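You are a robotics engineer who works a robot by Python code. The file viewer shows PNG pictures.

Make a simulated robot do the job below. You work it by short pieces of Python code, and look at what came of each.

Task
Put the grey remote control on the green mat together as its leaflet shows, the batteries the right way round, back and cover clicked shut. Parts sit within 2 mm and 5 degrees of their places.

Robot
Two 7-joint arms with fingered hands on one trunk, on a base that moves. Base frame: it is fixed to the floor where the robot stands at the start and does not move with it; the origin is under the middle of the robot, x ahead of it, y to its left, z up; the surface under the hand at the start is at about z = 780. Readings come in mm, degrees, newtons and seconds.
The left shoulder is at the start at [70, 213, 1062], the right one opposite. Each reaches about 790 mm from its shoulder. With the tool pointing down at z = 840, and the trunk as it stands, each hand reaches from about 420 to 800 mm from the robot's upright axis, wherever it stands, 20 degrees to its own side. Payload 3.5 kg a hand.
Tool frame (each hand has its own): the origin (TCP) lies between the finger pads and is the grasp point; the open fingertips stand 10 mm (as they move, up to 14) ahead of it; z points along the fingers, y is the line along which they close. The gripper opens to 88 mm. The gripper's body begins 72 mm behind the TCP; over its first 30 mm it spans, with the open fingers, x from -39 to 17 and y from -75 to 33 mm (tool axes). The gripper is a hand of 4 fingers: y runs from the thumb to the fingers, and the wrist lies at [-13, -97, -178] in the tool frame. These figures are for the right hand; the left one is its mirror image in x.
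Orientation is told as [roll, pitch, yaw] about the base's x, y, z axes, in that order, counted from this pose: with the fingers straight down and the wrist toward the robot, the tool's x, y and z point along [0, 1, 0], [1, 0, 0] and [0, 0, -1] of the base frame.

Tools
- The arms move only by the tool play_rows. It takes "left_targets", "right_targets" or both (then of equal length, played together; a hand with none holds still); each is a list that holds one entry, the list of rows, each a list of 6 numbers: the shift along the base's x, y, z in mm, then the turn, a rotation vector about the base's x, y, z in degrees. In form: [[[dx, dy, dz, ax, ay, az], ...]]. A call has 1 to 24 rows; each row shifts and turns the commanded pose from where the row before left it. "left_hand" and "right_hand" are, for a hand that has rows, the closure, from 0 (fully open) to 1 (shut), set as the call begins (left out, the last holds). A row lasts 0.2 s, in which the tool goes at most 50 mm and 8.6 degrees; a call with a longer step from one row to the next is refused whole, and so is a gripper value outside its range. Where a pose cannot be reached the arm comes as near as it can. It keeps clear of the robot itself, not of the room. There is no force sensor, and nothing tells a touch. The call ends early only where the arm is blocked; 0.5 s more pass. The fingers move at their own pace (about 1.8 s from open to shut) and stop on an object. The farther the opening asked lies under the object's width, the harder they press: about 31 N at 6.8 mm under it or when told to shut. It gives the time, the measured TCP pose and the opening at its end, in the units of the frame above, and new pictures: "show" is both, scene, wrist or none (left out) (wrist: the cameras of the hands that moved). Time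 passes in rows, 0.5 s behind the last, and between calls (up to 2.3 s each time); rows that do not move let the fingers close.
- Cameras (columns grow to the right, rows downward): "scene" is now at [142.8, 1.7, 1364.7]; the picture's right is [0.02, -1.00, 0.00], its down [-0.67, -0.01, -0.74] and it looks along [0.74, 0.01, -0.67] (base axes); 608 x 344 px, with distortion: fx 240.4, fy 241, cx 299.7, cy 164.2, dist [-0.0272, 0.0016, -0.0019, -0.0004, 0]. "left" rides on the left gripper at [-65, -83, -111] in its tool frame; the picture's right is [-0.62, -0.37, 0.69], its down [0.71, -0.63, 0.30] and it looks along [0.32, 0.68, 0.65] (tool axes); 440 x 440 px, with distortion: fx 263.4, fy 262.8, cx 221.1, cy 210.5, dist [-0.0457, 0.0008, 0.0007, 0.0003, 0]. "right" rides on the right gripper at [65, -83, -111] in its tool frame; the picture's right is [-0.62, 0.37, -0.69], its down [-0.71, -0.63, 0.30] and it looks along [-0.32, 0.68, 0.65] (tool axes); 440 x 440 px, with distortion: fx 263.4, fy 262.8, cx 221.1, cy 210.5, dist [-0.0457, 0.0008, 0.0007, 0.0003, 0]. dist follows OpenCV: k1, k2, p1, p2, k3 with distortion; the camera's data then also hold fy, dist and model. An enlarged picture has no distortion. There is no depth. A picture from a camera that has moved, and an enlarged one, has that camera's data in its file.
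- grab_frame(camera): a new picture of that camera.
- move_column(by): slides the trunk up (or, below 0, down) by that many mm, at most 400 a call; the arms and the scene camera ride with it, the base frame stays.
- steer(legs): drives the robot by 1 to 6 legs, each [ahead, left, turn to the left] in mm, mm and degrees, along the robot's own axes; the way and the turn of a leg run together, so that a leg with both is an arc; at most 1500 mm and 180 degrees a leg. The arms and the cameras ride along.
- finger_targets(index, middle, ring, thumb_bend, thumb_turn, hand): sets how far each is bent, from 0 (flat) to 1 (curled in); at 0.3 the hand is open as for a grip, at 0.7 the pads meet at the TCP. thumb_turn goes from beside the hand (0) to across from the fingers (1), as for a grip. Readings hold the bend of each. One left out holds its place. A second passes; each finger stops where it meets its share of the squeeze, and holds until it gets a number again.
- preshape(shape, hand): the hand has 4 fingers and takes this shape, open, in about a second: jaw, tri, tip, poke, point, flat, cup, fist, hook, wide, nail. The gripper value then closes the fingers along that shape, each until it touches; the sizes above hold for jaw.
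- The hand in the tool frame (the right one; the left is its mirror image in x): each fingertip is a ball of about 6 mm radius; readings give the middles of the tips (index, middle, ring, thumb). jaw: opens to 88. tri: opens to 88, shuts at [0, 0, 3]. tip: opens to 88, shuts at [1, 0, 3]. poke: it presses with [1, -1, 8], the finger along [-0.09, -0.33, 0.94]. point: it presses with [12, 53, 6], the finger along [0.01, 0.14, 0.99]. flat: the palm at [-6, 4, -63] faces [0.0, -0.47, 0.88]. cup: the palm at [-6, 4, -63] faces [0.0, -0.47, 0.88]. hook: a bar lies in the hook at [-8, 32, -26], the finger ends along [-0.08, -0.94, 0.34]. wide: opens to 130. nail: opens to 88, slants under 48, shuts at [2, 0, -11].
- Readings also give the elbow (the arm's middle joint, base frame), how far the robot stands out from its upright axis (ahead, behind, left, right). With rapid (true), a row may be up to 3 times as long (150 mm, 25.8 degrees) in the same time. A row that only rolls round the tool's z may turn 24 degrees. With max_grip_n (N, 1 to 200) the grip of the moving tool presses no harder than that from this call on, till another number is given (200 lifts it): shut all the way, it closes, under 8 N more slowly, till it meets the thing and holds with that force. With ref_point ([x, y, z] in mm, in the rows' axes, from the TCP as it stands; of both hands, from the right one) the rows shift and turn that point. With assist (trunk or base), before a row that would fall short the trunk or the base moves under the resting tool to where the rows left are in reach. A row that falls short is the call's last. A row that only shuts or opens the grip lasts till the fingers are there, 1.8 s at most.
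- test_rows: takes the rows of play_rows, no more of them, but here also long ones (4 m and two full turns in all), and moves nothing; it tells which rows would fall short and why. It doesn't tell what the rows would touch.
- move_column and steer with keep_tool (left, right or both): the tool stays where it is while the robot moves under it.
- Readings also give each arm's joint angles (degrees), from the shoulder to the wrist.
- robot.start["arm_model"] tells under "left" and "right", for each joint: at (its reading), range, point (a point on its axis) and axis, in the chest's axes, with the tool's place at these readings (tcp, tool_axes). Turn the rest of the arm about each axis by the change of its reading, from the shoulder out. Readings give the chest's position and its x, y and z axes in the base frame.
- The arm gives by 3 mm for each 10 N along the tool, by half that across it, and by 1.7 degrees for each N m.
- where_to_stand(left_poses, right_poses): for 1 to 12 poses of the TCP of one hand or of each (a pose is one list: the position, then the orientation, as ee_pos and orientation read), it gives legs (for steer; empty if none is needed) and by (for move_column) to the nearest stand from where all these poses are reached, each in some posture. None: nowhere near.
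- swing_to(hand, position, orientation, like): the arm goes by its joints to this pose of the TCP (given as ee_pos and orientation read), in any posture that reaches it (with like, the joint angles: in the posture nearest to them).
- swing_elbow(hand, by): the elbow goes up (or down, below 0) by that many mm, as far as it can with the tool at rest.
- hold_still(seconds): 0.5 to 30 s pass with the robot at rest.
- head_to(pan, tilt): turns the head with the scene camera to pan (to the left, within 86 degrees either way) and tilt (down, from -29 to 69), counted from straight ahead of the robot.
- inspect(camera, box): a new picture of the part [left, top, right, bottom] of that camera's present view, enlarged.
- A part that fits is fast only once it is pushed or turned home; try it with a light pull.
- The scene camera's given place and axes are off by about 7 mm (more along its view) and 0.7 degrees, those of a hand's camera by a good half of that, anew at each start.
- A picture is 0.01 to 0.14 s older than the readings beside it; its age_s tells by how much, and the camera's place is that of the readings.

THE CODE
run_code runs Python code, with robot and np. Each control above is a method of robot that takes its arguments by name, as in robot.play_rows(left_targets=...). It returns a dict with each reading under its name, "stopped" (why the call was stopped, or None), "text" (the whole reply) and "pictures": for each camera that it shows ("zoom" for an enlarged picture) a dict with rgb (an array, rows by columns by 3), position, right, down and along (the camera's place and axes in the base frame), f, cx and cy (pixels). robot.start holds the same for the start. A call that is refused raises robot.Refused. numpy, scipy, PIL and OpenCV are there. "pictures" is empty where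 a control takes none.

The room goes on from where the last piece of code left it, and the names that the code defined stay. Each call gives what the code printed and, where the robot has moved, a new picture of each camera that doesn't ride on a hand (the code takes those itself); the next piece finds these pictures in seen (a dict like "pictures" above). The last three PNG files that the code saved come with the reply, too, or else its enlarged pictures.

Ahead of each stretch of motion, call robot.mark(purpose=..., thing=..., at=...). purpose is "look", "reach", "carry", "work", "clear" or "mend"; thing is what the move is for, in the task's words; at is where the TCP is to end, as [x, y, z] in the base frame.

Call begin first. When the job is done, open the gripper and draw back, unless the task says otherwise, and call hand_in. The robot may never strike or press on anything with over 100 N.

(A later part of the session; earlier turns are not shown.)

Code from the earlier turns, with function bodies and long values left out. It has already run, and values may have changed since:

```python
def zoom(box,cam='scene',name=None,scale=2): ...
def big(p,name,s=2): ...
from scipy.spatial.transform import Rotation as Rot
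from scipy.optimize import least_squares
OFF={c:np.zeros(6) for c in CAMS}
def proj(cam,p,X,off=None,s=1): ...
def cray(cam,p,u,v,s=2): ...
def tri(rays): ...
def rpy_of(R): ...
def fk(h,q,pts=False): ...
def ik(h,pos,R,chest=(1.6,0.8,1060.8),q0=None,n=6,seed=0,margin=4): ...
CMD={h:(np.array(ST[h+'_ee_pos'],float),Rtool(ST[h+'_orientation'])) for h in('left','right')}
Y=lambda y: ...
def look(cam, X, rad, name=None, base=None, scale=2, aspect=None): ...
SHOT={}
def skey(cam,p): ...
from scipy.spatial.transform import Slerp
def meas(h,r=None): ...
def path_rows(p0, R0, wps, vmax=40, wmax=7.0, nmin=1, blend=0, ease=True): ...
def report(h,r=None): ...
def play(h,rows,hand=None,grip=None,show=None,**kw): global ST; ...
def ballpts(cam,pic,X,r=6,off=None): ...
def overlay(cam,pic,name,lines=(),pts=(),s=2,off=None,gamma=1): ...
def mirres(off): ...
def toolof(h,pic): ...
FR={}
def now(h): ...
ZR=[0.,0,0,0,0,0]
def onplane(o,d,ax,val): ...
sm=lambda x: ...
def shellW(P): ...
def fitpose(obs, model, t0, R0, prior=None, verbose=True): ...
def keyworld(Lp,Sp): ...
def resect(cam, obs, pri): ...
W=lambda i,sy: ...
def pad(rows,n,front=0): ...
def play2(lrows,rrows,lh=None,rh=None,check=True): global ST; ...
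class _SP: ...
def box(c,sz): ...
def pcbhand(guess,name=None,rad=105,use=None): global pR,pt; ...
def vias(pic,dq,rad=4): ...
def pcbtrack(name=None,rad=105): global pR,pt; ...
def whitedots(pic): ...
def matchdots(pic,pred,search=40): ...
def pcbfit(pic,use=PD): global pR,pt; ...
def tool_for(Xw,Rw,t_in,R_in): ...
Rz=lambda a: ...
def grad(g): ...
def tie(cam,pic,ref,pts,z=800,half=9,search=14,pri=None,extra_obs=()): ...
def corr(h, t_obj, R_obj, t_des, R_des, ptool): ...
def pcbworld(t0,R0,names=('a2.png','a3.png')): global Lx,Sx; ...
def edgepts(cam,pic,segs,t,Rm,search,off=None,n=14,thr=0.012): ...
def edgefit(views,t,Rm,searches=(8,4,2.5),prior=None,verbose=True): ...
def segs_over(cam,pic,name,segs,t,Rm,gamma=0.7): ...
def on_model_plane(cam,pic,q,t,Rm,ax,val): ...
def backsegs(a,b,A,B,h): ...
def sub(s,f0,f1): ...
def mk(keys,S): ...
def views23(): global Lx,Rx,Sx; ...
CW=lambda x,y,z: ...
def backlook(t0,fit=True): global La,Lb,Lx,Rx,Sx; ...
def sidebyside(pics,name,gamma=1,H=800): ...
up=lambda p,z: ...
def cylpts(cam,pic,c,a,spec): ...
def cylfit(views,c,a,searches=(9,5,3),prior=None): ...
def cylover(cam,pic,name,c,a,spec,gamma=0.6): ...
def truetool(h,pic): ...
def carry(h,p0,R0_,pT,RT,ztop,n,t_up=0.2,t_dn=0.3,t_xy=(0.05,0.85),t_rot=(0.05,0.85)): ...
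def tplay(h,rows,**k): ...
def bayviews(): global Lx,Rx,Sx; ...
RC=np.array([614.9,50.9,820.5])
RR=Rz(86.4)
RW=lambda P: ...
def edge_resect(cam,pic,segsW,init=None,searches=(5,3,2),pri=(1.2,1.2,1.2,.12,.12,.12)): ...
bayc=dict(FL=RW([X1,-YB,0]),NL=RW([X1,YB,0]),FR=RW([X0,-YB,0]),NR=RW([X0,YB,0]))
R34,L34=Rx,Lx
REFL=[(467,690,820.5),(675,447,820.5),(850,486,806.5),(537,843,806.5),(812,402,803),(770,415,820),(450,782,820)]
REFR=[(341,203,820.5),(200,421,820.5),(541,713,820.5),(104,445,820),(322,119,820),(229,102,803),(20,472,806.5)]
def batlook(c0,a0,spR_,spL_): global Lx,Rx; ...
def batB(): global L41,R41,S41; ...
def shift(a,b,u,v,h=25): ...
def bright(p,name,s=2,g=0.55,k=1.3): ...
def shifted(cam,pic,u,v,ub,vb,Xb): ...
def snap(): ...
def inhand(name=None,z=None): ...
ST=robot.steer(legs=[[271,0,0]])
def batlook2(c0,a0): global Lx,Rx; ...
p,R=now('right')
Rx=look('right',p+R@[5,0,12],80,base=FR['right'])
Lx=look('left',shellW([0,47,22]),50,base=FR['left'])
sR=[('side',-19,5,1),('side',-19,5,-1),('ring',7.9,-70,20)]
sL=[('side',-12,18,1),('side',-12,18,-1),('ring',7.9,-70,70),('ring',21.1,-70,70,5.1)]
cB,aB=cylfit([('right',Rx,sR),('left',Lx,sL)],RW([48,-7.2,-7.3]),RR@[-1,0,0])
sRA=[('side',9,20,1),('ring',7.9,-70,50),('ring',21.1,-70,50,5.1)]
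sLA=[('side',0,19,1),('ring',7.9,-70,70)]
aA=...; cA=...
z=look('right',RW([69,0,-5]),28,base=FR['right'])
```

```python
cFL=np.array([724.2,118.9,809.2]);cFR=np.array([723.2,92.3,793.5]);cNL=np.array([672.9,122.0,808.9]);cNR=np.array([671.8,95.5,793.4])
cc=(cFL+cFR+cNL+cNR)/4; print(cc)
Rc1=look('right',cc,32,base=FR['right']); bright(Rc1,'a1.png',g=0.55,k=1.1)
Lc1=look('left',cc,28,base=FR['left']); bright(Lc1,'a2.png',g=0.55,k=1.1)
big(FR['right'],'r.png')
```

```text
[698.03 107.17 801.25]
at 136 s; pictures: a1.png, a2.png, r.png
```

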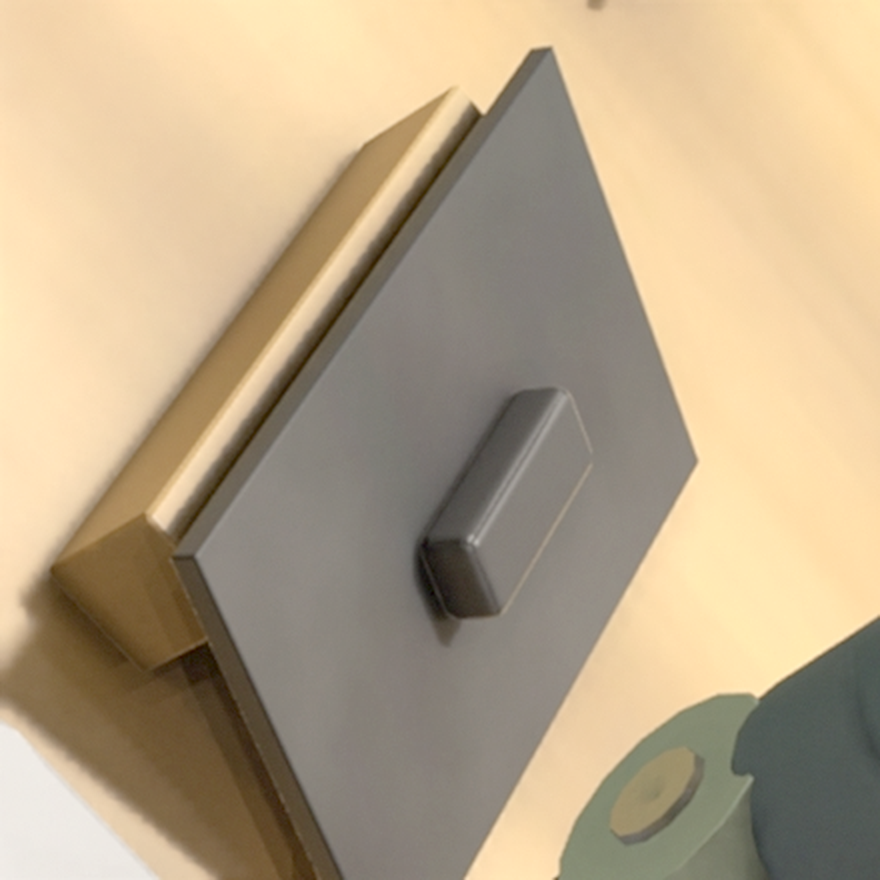

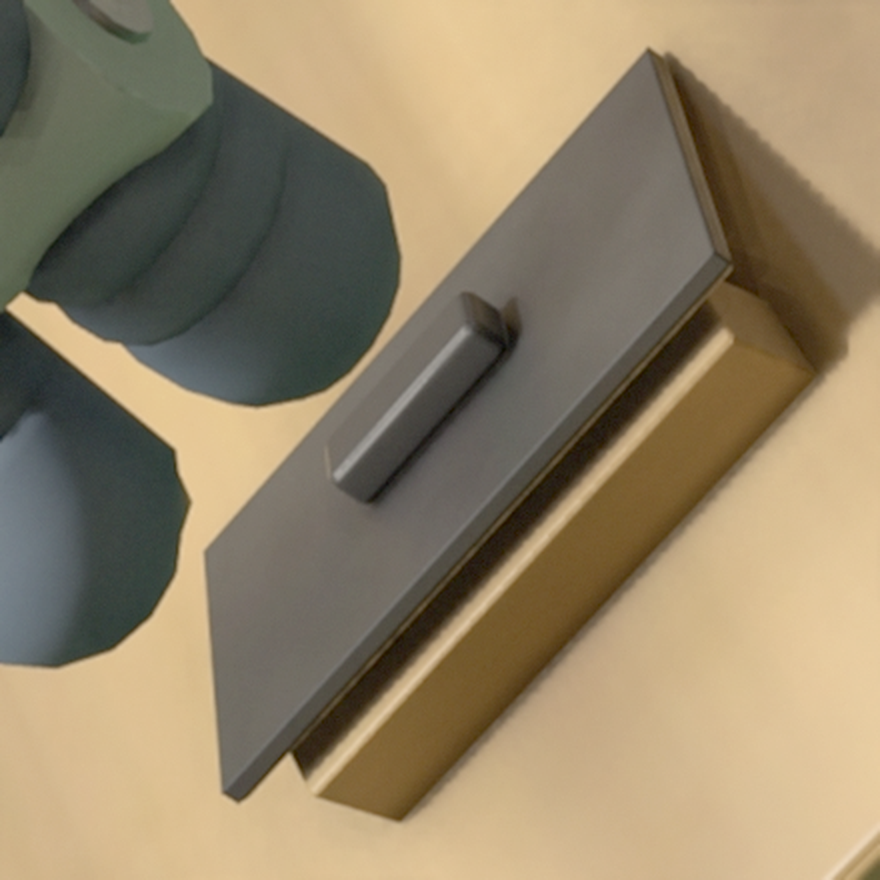

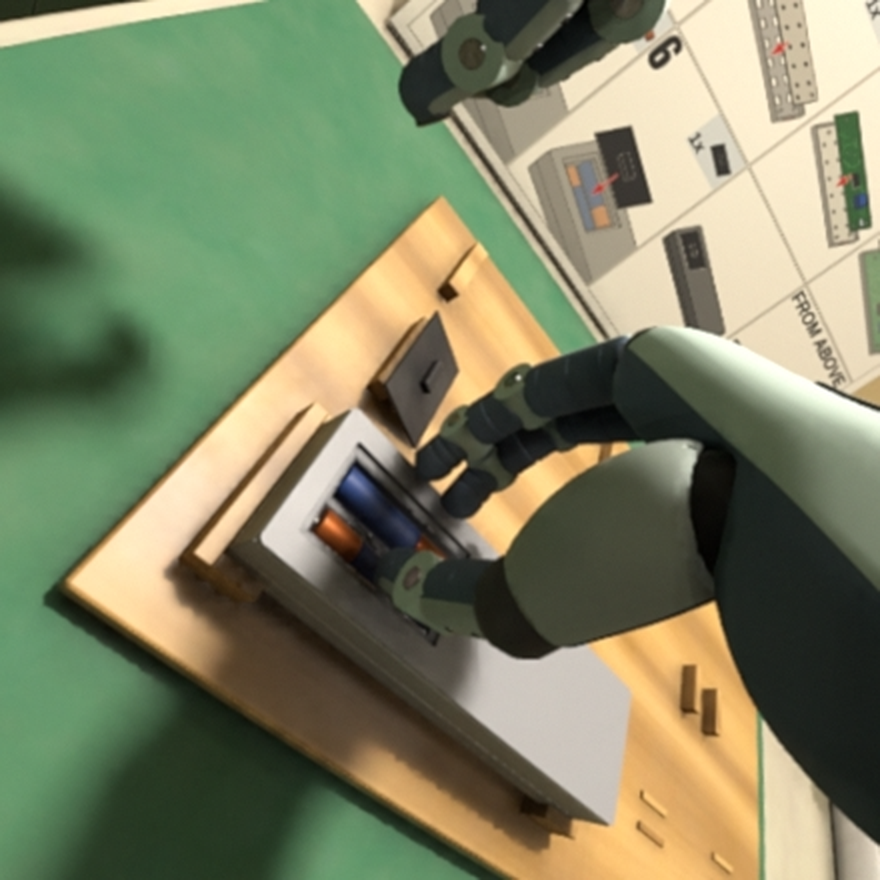

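```python
print(skey('right',Rc1)==skey('right',Rx),skey('left',Lc1)==skey('left',Lx))
def T2(r,l,name):
    X,e=tri([cray('right',Rc1,*r),cray('left',Lc1,*l)]); print(name,X,np.round(e,2)); return X
kNL=T2((193,557),(716,255),'NL top'); kFL=T2((550,46),(223,792),'FL top'); kFR=T2((698,460),(206,552),'FR top')
kNLb=T2((173,558),(734,266),'NL bottom'); kFLb=T2((531,49),(239,801),'FL bottom')
hNL=T2((470,541),(471,321),'handle NL top'); hFL=T2((565,388),(335,476),'handle FL top'); hNR=T2((502,616),(463,292),'handle NR top'); hFR=T2((593,457),(327,448),'handle FR top')
hNLb=T2((425,546),(507,345),'handle NL base'); hFLb=T2((516,393),(369,502),'handle FL base')
ex=(kFL-kNL); print('L',np.linalg.norm(ex)); ex/=np.linalg.norm(ex); ey=kFL-kFR; print('W',np.linalg.norm(ey)); ey-=ex*(ey@ex); ey/=np.linalg.norm(ey); ez=np.cross(ex,ey); CRm=np.c_[ex,ey,ez]
CC=(kNL+kFR)/2; print(CC,rpy_of(CRm@np.array([[0,1,0],[1,0,0],[0,0,-1.]]).T))
for n in 'kNLb kFLb hNL hFL hNR hFR hNLb hFLb'.split(): print(n,CRm.T@(globals()[n]-CC))
b1=T2((147,516),(733,330),'bar N top left'); b2=T2((52,571),(818,372),'bar N bottom left'); b3=T2((455,87),(315,793),'bar F top left')
```

```text
True True
NL top [673.67 118.67 804.64] [0.07 0.07]
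FL top [724.21 116.08 805.79] [0.21 0.21]
FR top [722.34  87.69 793.88] [0.38 0.38]
NL bottom [673.66 119.21 803.4 ] [0.18 0.18]
FL bottom [724.21 116.57 804.55] [0.22 0.22]
handle NL top [690.15 104.72 804.18] [0.12 0.12]
handle FL top [704.97 103.94 804.36] [0.24 0.24]
handle NR top [690.54  99.46 801.45] [0.24 0.24]
handle FR top [705.58  98.9  801.75] [0.29 0.29]
handle NL base [690.33 105.68 801.14] [0.21 0.21]
handle FL base [705.38 104.95 801.08] [0.13 0.13]
L 50.61885683368467
W 30.846894652175724
[698.   103.18 799.26] [22.7  -1.31 -2.94]
kNLb [-25.04  15.44  -1.34]
kFLb [25.6  15.39 -1.33]
hNL [-7.81  3.02  4.27]
hFL [7.03 2.93 4.13]
hNR [-7.21 -2.87  3.75]
hFR [ 7.84 -2.69  3.64]
hNLb [-7.75  2.74  1.09]
hFLb [7.31 2.62 0.7 ]
bar N top left [677.09 120.55 800.86] [0.02 0.02]
bar N bottom left [677.3  120.52 792.07] [0.2 0.2]
bar F top left [720.86 118.11 800.87] [0.19 0.19]
at 136 s; pictures: none, as the robot has not moved
```

```python
CC=np.array([698.2,103.2,799.9]); 
CRw=(Rot.from_euler('z',-3.2,degrees=True)*Rot.from_euler('x',22.7,degrees=True)).as_matrix()   # cover: x long, y up the slope, z normal
Rp=CRw@Y(90); print(Rp.round(2),rpy_of(Rp))
nrm=CRw[:,2]
p0,R0=meas('right')
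Rh=Slerp([0,1],Rot.from_matrix([R0,Rp]))
rows=path_rows(p0,R0,[(p0+[3,-3,25],Rh(0.1).as_matrix()),(CC+nrm*62+[-10,0,8],Rh(0.7).as_matrix()),(CC+nrm*50,Rp)],vmax=30,wmax=7.2,blend=1)
print(len(rows),np.abs(rows).max(0)); t=robot.test_rows(right_targets=[rows+[list(map(float,np.r_[-nrm*30,0,0,0]))]*2]); print(t['text'])
ch=np.array(ST['chest position'])
for pp_ in (CC+nrm*50,CC-nrm*5):
    o=ik('right',pp_,Rp,chest=ch,q0=ST['right_joint angles'],n=4); e,m,q=o[0]; print(e,m,q,fk('right',q,True)[2][3]+ch)
print('camera at grip',CC-nrm*5+Rp@[65,-83,-111])
```

```text
[[-1.    0.05  0.02]
 [ 0.06  0.92  0.39]
 [ 0.    0.39 -0.92]] [  0.  -22.7  86.8]
15 [ 7.56  1.87 10.25  1.27  1.46  6.87]
every row is in reach
right fingertips at the last pose, as now bent (base frame): [[692.0, 124.0, 794.0], [705.0, 121.0, 793.0], [718.0, 82.0, 831.0], [697.0, 92.0, 781.0]]
0.00042013835830576155 0.6225101181690464 [ 97.32  11.58  58.42  66.69  -0.61 -34.27 -87.65] [ 500.73 -262.12 1082.37]
0.00046423106997894414 0.6867290569402766 [ 89.62   6.37  59.11  58.55  -0.68 -34.05 -91.46] [ 503.18 -235.13 1043.09]
camera at grip [626.74 -10.47 865.66]
at 136 s; pictures: scene
```

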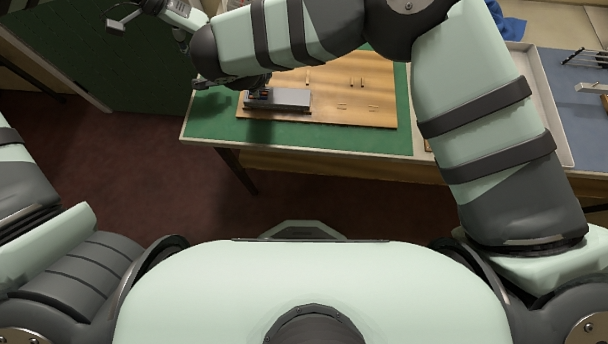

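```python
robot.mark(purpose="reach", thing="cover", at=[float(x) for x in CC+nrm*50])
CMD['right']=meas('right'); play('right',rows)
ST=robot.preshape(shape='nail',hand='right'); report('right'); print(ST['right_bend'])
ST=robot.head_to(pan=0,tilt=50)
Sn=ST['pictures']['scene']
Sc=look('scene',CC+nrm*25,50,base=Sn); bright(Sc,'a1.png',g=0.7,k=1.1)
now('right'); big(FR['right'],'r.png'); now('left'); big(FR['left'],'l.png')
```

```text
right [696.8, 82.8, 843.4] [0.0, -22.8, 87.3] open 21.4 stop None t 139.6
  tips [[7.2, 17.0, 2.7], [-7.4, 16.6, 2.3], [-21.3, -5.8, -47.5], [0.2, -16.9, 1.7]] q [100.6, 9.5, 49.4, 67.1, -11.7, -33.7, -80.0]
right [697.1, 82.8, 843.7] [0.0, -22.7, 87.1] open 78.1 stop None t 140.5
  tips [[-0.3, 49.2, 2.3], [-7.9, -3.4, -36.4], [-21.3, -5.8, -47.5], [-0.1, -49.6, 2.7]] q [100.6, 9.5, 49.4, 67.1, -11.7, -33.7, -79.9]
[0.31, 0.91, 0.95, 0.33, 0.98]
at 144 s; pictures: scene, a1.png, r.png, l.png
```

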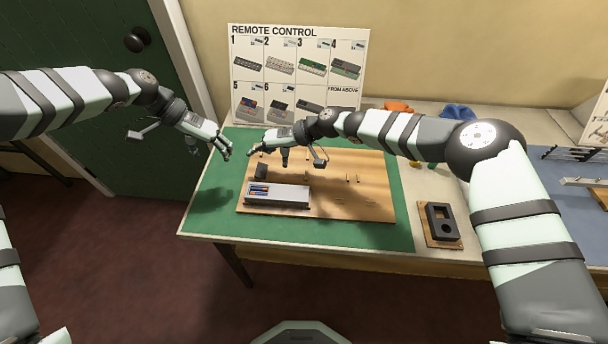

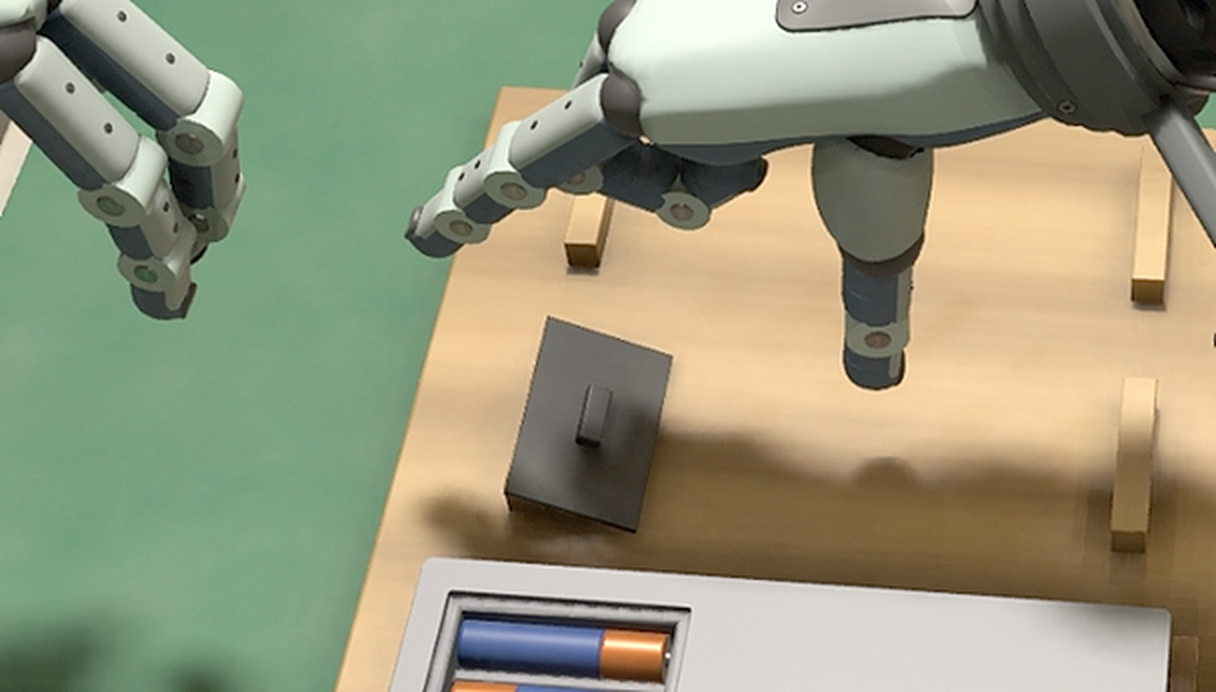

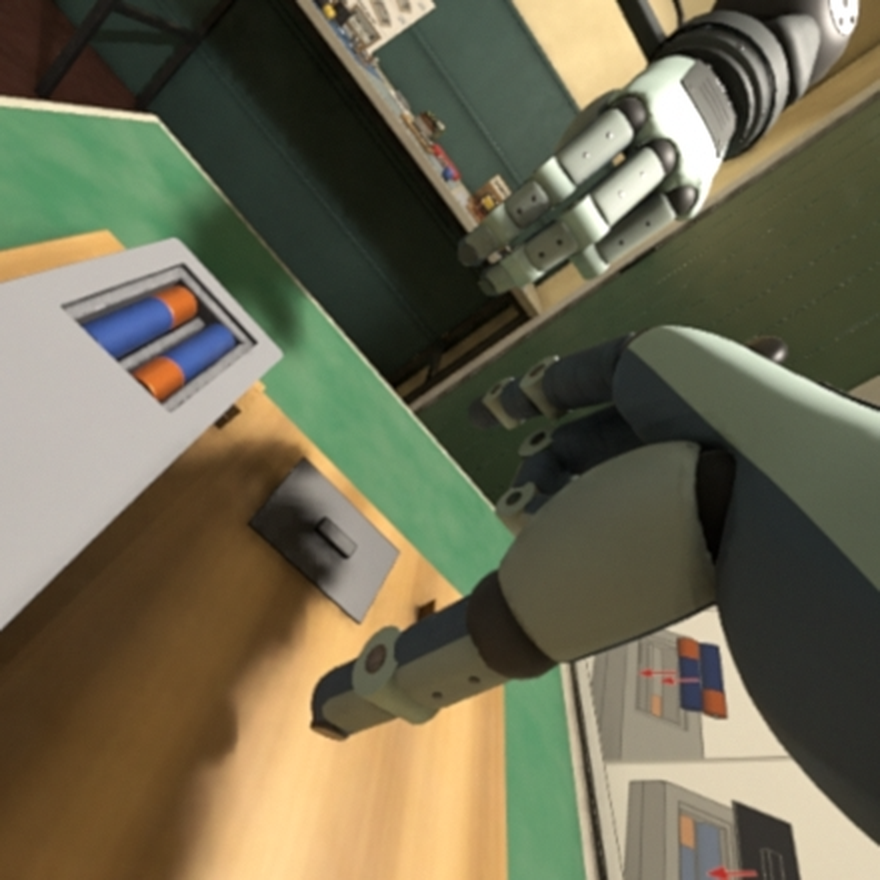

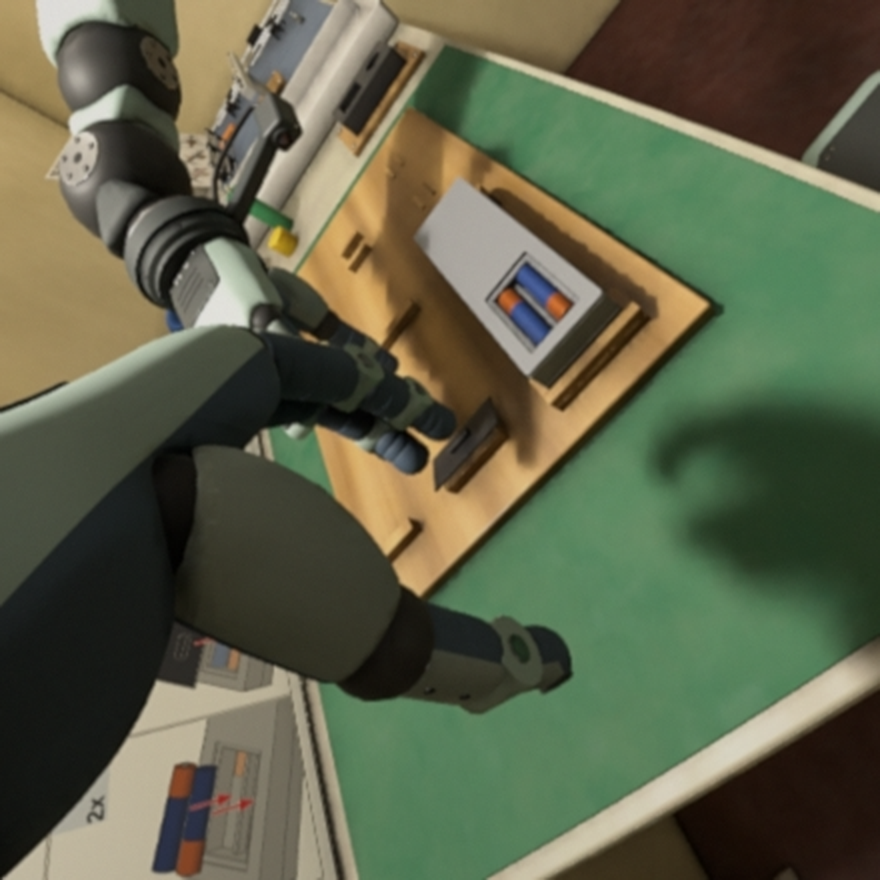

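```python
Rq=zoom([15,110,225,320],'right'); bright(Rq,'a1.png',g=0.7,k=1.1)
Sq=look('scene',(CC+RW([47,0,0]))/2,38,base=Sn); bright(Sq,'a2.png',g=0.7,k=1.1)
Lq=zoom([205,115,345,255],'left'); bright(Lq,'a3.png',g=0.7,k=1.1)
```

```text
at 147 s; pictures: a1.png, a2.png, a3.png
```

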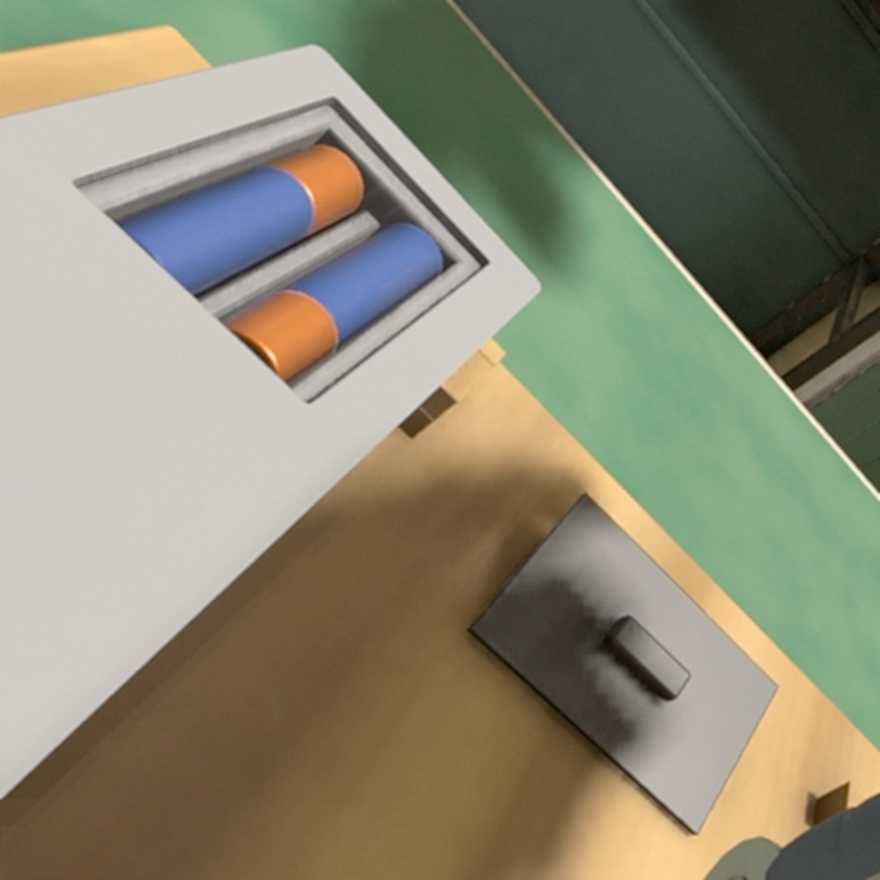

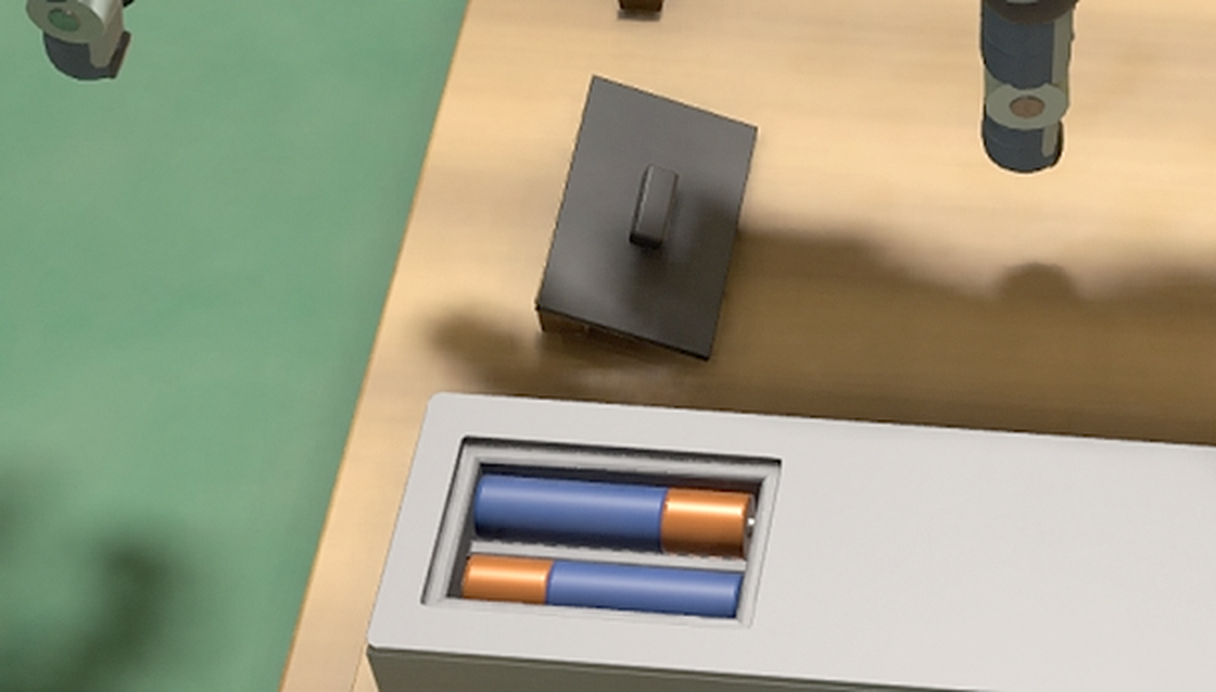

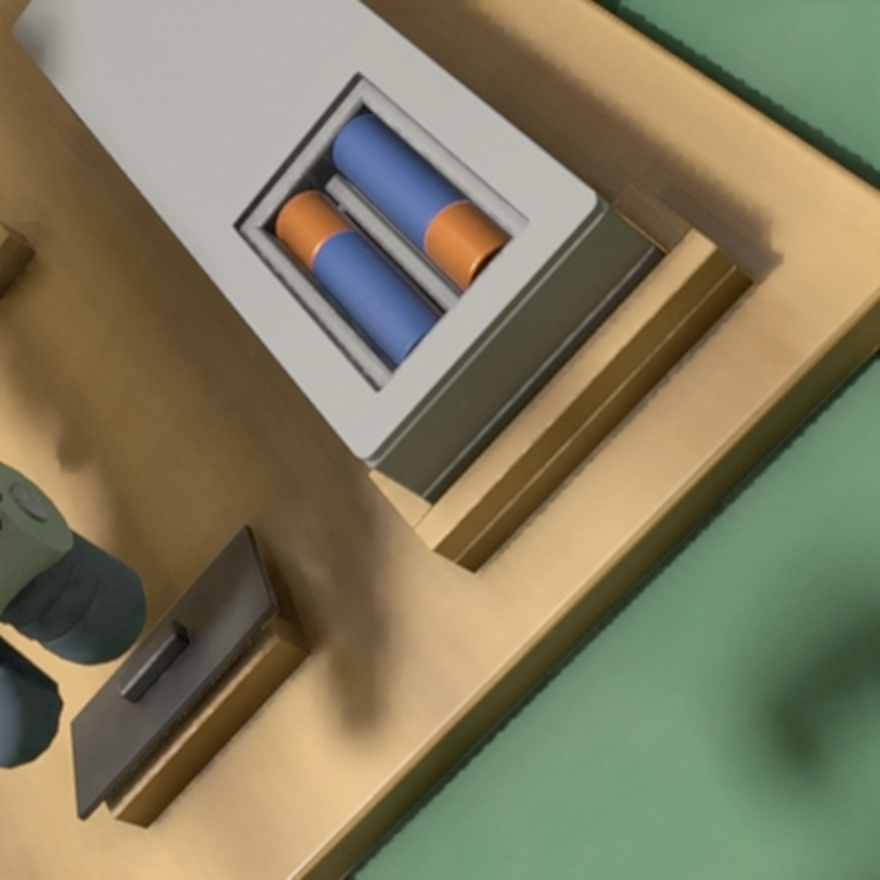

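```python
obsB={'right':(Rq,{'NL':(334,96),'FL':(490,264),'FR':(309,405),'NR':(72,181)},{'NL':(586,493),'FL':(778,687),'FR':(697,832),'NR':(472,629)}),
'scene':(Sq,{'FL':(462,436),'FR':(783,459),'NL':(422,604),'NR':(751,628)},{'FL':(593,75),'FR':(758,127),'NL':(536,301),'NR':(711,355)}),
'left':(Lq,{'NR':(359,72),'NL':(531,221),'FL':(379,394),'FR':(233,226)},{'NR':(246,525),'NL':(272,606),'FL':(80,815),'FR':(71,721)})}
sg={'FL':(1,1),'FR':(1,-1),'NL':(-1,1),'NR':(-1,-1)}
def res(x):
    r=[]; Rm=Rot.from_rotvec(x[21:24]).as_matrix()@CRw
    for i,(cam,(pic,b,c)) in enumerate(obsB.items()):
        o=x[6*i:6*i+6]; r.append(o/np.array([3,3,3,.2,.2,.2]))
        for k,uv in b.items():
            X=RW([47.25+x[26]*(1 if k[1]=='L' else -1),x[27]*(-1 if k[0]=='F' else 1),0]); r.append((proj(cam,pic,X,OFF[cam]+o,2)-uv)/1.2)
        for k,uv in c.items():
            X=x[18:21]+Rm@[sg[k][0]*x[24],sg[k][1]*x[25],0]; r.append((proj(cam,pic,X,OFF[cam]+o,2)-uv)/1.2)
    r.append([(x[26]-26.05)/0.3,(x[27]-15.9)/0.3])
    return np.concatenate(r)
s=least_squares(res,np.r_[np.zeros(18),CC,0,0,0,25.6,15.5,26.05,15.9]); x=s.x
print('rms',np.std(s.fun)); print(x[:18].reshape(3,6)); CC2=x[18:21]; CR2=Rot.from_rotvec(x[21:24]).as_matrix()@CRw
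print(CC2,Rot.from_matrix(CR2).as_euler('xyz',degrees=True),'cover',2*x[24:26],'bay',2*x[26:28])
for i,(cam,(pic,b,c)) in enumerate(obsB.items()): SHOT[skey(cam,pic)]=x[6*i:6*i+6]
for k in sg: print(k,CC2+CR2@[sg[k][0]*x[24],sg[k][1]*x[25],0])
p,R=truetool('right',Rq); print('true tool',p,rpy_of(R),'cover in tool',R.T@(CC2-p),Rot.from_matrix(R.T@CR2@Y(90)).as_rotvec(degrees=True))
print(meas('right')[0],toolof('right',Rq)[0])
```

```text
rms 0.7380747595269279
[[ 1.51  3.6  -0.41  0.39 -0.11 -0.25]
 [ 0.   -1.38  1.33  0.04 -0.07 -0.38]
 [ 0.51  1.74 -1.25 -0.24 -0.12 -0.21]]
[698.46 102.36 798.7 ] [22.62 -0.28 -3.99] cover [50.88 31.1 ] bay [52.09 31.88]
FL [724.81 114.91 804.8 ]
FR [722.87  86.26 792.84]
NL [674.05 118.45 804.56]
NR [672.11  89.81 792.6 ]
true tool [700.14  81.56 843.72] [ -0.13 -22.86  87.6 ] cover in tool [ 2.66  1.59 49.52] [ 0.25 -0.74  1.36]
[697.   82.9 843.6] [697.58  83.01 843.96]
at 147 s; pictures: none, as the robot has not moved
```

```python
dp=R@np.array([2.66-1.0,1.59,28]); rv=R@np.array([0.25,-0.74,1.36])
robot.mark(purpose="reach", thing="cover", at=[float(v) for v in meas('right')[0]+dp])
w=[0.1,0.15,0.2,0.2,0.2,0.15]
CMD['right']=meas('right')
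play('right',[[float(v) for v in np.r_[dp*k,rv*k]] for k in w],hand=0.80,grip=200)
print(ST['right_bend'])
p,R=now('right'); Rn=look('right',p+R@[0,0,5],75,base=FR['right']); bright(Rn,'a1.png',g=0.6,k=1.1)
Sn2=look('scene',p+R@[0,0,3],26); bright(Sn2,'a2.png',g=0.6,k=1.1)
```

```text
right [695.4, 95.2, 820.0] [0.4, -22.7, 85.6] open 19.7 stop None t 148.6
  tips [[2.0, 15.5, -10.7], [-7.0, -2.7, -40.1], [-21.1, -6.2, -45.6], [0.3, -18.4, -10.8]] q [97.8, 7.2, 49.0, 65.5, -11.8, -30.7, -79.9]
[0.72, 0.94, 0.95, 0.5, 1.0]
at 149 s; pictures: scene, a1.png, a2.png
```

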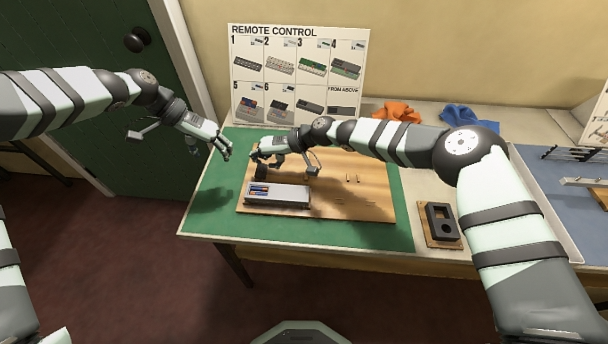

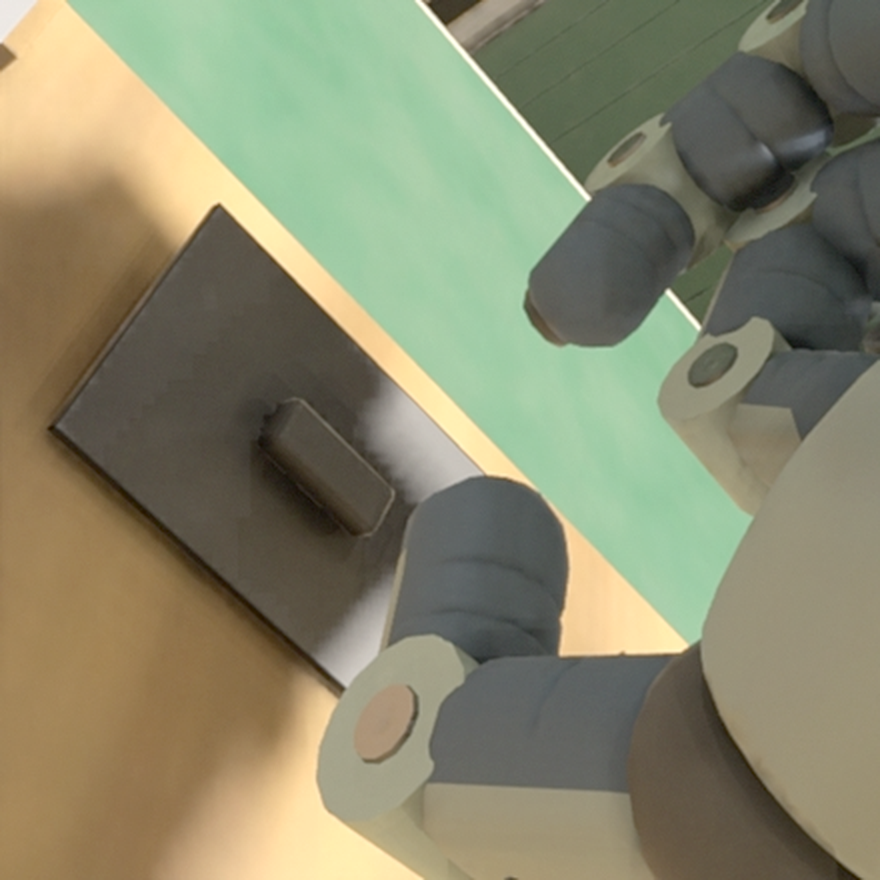

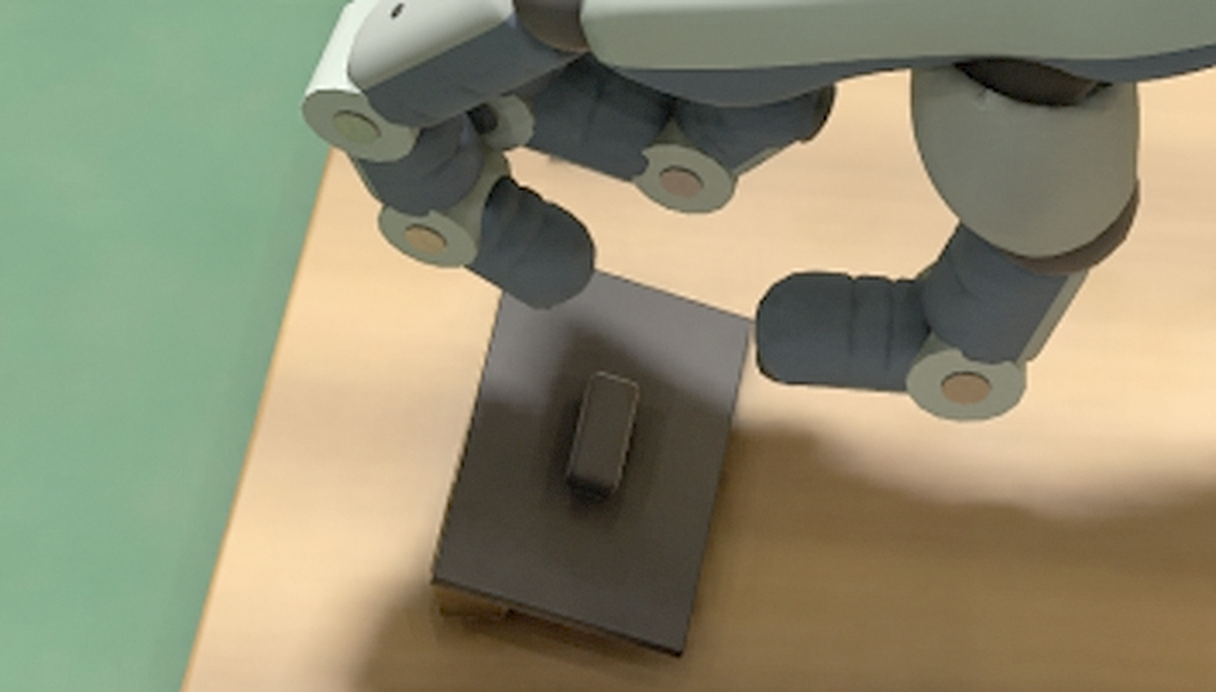

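```python
p,R=now('right'); Rn=look('right',p+R@[0,0,5],75,base=FR['right']); bright(Rn,'a1.png',g=0.5,k=1.15)
Sn2=look('scene',p+R@[0,0,3],26); bright(Sn2,'a2.png',g=0.5,k=1.15)
now('left'); Ln=look('left',CC+[0,0,15],40,base=FR['left']); bright(Ln,'a3.png',g=0.5,k=1.15)
g=robot.grab_frame(camera='right'); print(g['text'][:900])
```

```text
taken
at 149 s; pictures: a1.png, a2.png, a3.png
```

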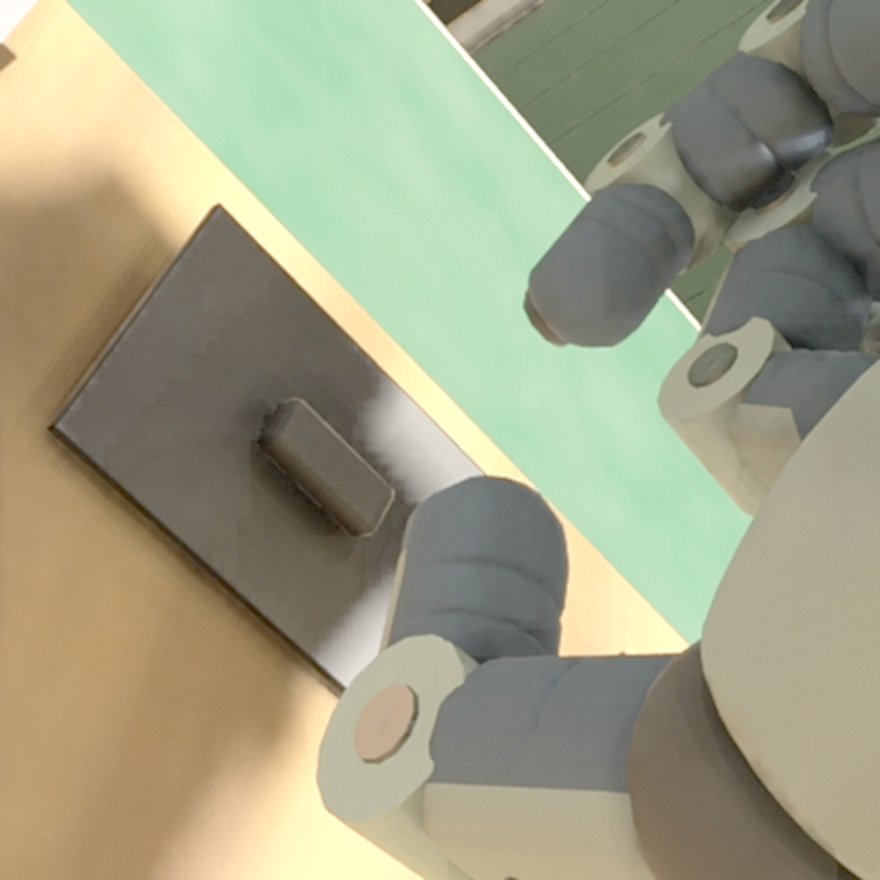

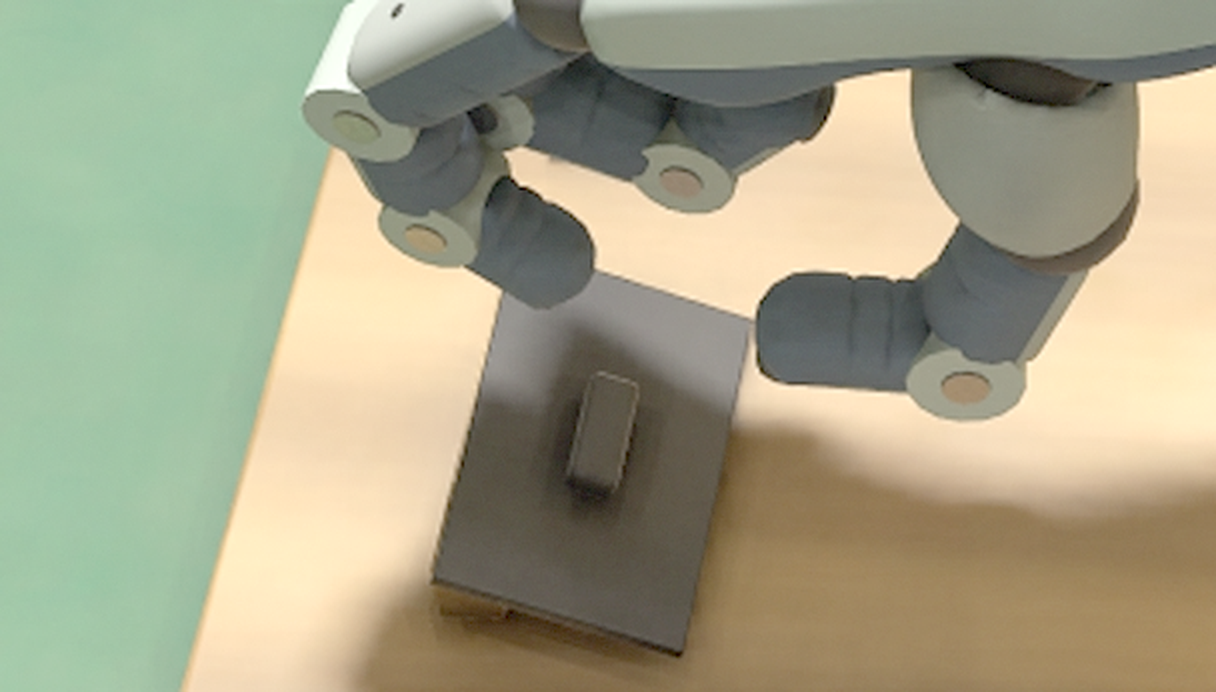

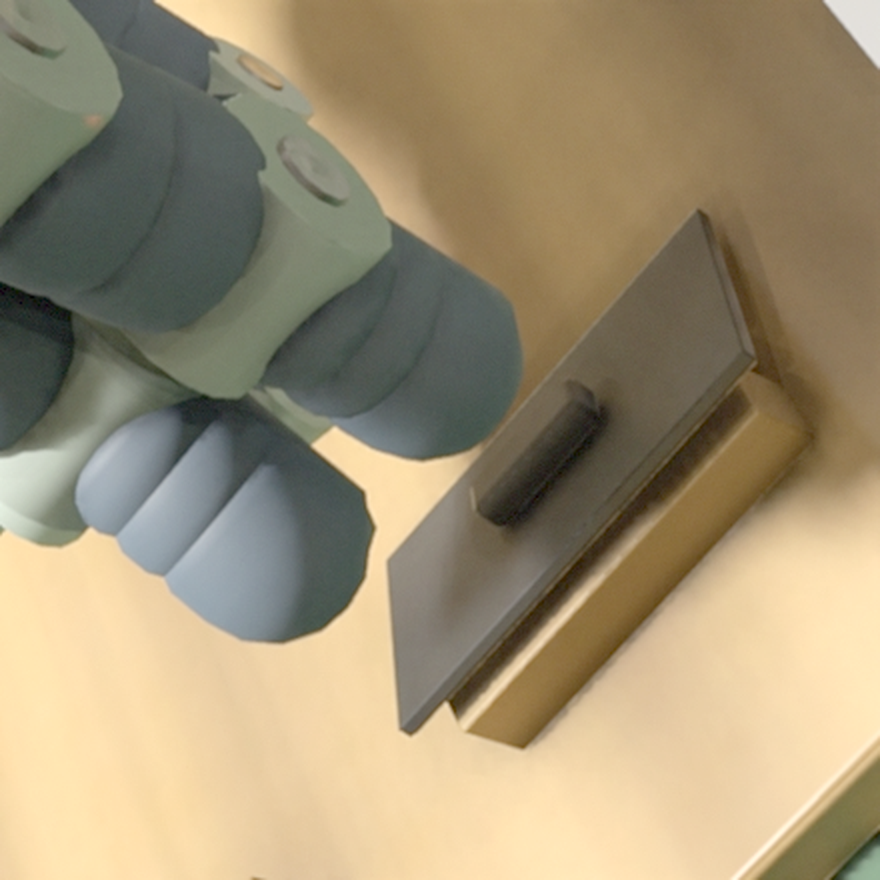

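```python
CL,CW=25.45,15.55
cm={k:np.array([sg[k][0]*CL,sg[k][1]*CW,0]) for k in sg}
cW=lambda P: CC2+CR2@np.array(P,float)
hm={k:np.array([sg[k][0]*7.6,sg[k][1]*2.7,3.9]) for k in sg}
resect('right',[(Rn,cW(cm['NL']),(220,203),1),(Rn,cW(cm['NR']),(54,426),1),(Rn,cW(hm['FL']),(394,492),2.5),(Rn,cW(hm['FR']),(368,536),2.5),(Rn,cW(hm['NL']),(299,398),2.5)],[3,3,3,.2,.2,.2])
resect('scene',[(Sn2,cW(cm['NL']),(433,577),1),(Sn2,cW(cm['NR']),(685,649),1),(Sn2,cW(cm['FR']),(752,319),1)],[3,3,3,.2,.2,.2])
p,R=truetool('right',Rn); print('tool in cover',CR2.T@(p-CC2),'cover in tool',R.T@(CC2-p),Rot.from_matrix(R.T@CR2@Y(90)).as_rotvec(degrees=True))
def T3(r,s_,name):
    X,e=tri([cray('right',Rn,*r),cray('scene',Sn2,*s_)]); print(name,'tool',R.T@(X-p),'cover',CR2.T@(X-CC2),'world',X,np.round(e,2)); return X
tS=T3((385,723),(966,387),'thumb screw'); iS=T3((627,150),(425,238),'index screw'); mS=T3((713,364),(680,182),'middle screw')
iN=T3((528,300),(541,308),'index nail corner?')
# draw the tip balls of the readings
tp=[p+R@np.array(t) for t in ST['right_fingertips']]
overlay('right',Rn,'a1.png',[],list(ballpts('right',Rn,tp[0],6))+list(ballpts('right',Rn,tp[3],7)),gamma=0.6)
overlay('scene',Sn2,'a2.png',[],list(ballpts('scene',Sn2,tp[0],6))+list(ballpts('scene',Sn2,tp[3],7)),gamma=0.6)
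o,d=cray('scene',Sn2,907,384); o2,d2=cray('scene',Sn2,1026,384); print('hinge dia',np.linalg.norm(d-d2)*np.linalg.norm(tS-o))
```

```text
resect right [ 2.68  2.86  1.96  0.09 -0.04 -0.35] res [-0.8  0.3  0.1  0.6  0.1 -0.4  1.9 -1.5 -0.2 -0.5]
resect scene [ 0.19 -0.89  0.58  0.03 -0.04  0.07] res [ 0.3 -0.7 -0.   0.7 -0.3 -0. ]
tool in cover [ 1.86  2.07 22.59] cover in tool [ 1.75 -2.03 22.6 ] [-0.13 -0.26 -0.15]
thumb screw tool [  7.   -37.35 -16.64] cover [ -5.17 -35.23  39.35] world [689.88  55.19 821.45] [0.23 0.23]
index screw tool [  7.34  27.52 -13.52] cover [-5.35 29.65 36.09] world [693.85 116.2  843.39] [0.06 0.06]
middle screw tool [ -1.39   2.13 -26.7 ] cover [ 3.37  4.26 49.28] world [700.55  87.16 845.84] [0.2 0.2]
index nail corner? tool [ 4.68 11.68 -4.44] cover [-2.77 13.77 27.03] world [695.71 104.88 828.93] [0.4 0.4]
hinge dia 13.94471944356139
at 149 s; pictures: a1.png, a2.png
```

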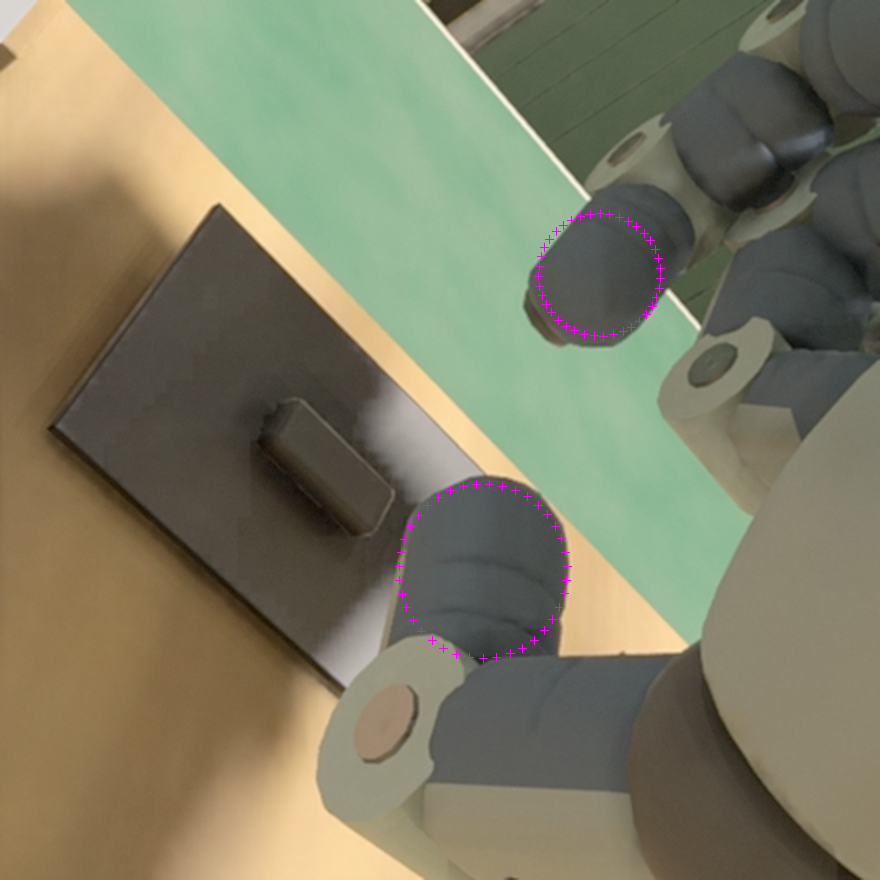

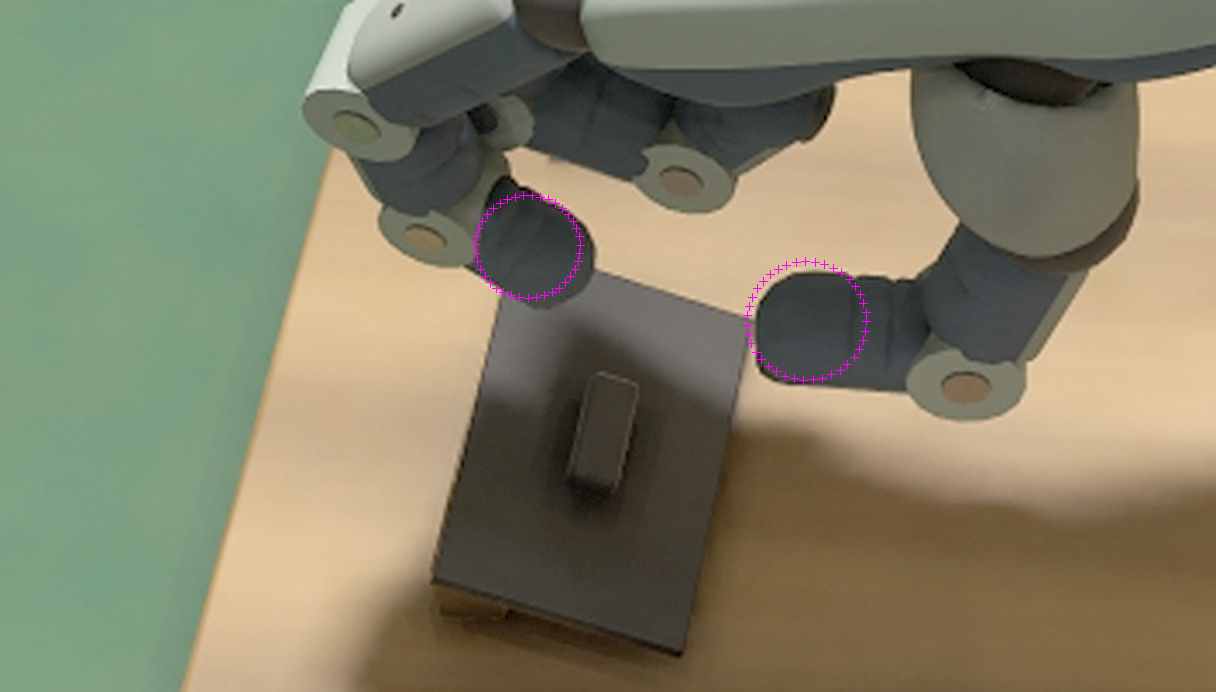

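```python
Rg=Rot.from_rotvec(CR2[:,0]*np.radians(-4.5)).as_matrix()@CR2@Y(90)
pg=lambda h_,x=1.2,y=-1.0: CC2+CR2[:,2]*h_-Rg@np.array([x,y,-4.3])
dp=pg(7.5)-p; rv=Rot.from_matrix(Rg@R.T).as_rotvec(degrees=True); print(dp,rv)
robot.mark(purpose="reach", thing="cover", at=[float(v) for v in meas('right')[0]+dp])
w=[0.3,0.35,0.25,0.1]
tplay('right',[[float(v) for v in np.r_[dp*k,rv*k]] for k in w],hand=0.875)
def covlook():
    global Rn,Sn2
    p,R=now('right'); Rn=look('right',p+R@[0,0,-2],65,base=FR['right']); bright(Rn,'a1.png',g=0.5,k=1.15)
    Sn2=look('scene',p+R@[0,-4,-3],22); bright(Sn2,'a2.png',g=0.5,k=1.15)
covlook()
```

```text
[ -0.14   6.2  -18.51] [-4.38  0.01  0.03]
right [696.5, 101.2, 802.8] [-0.2, -18.1, 85.9] open 11.8 stop None t 149.8
  tips [[2.8, 11.5, -11.0], [-7.0, -2.7, -40.1], [-21.1, -6.2, -45.6], [2.0, -11.8, -11.9]] q [97.6, 3.3, 47.0, 62.4, -9.1, -30.8, -79.5]
at 150 s; pictures: scene, a1.png, a2.png
```

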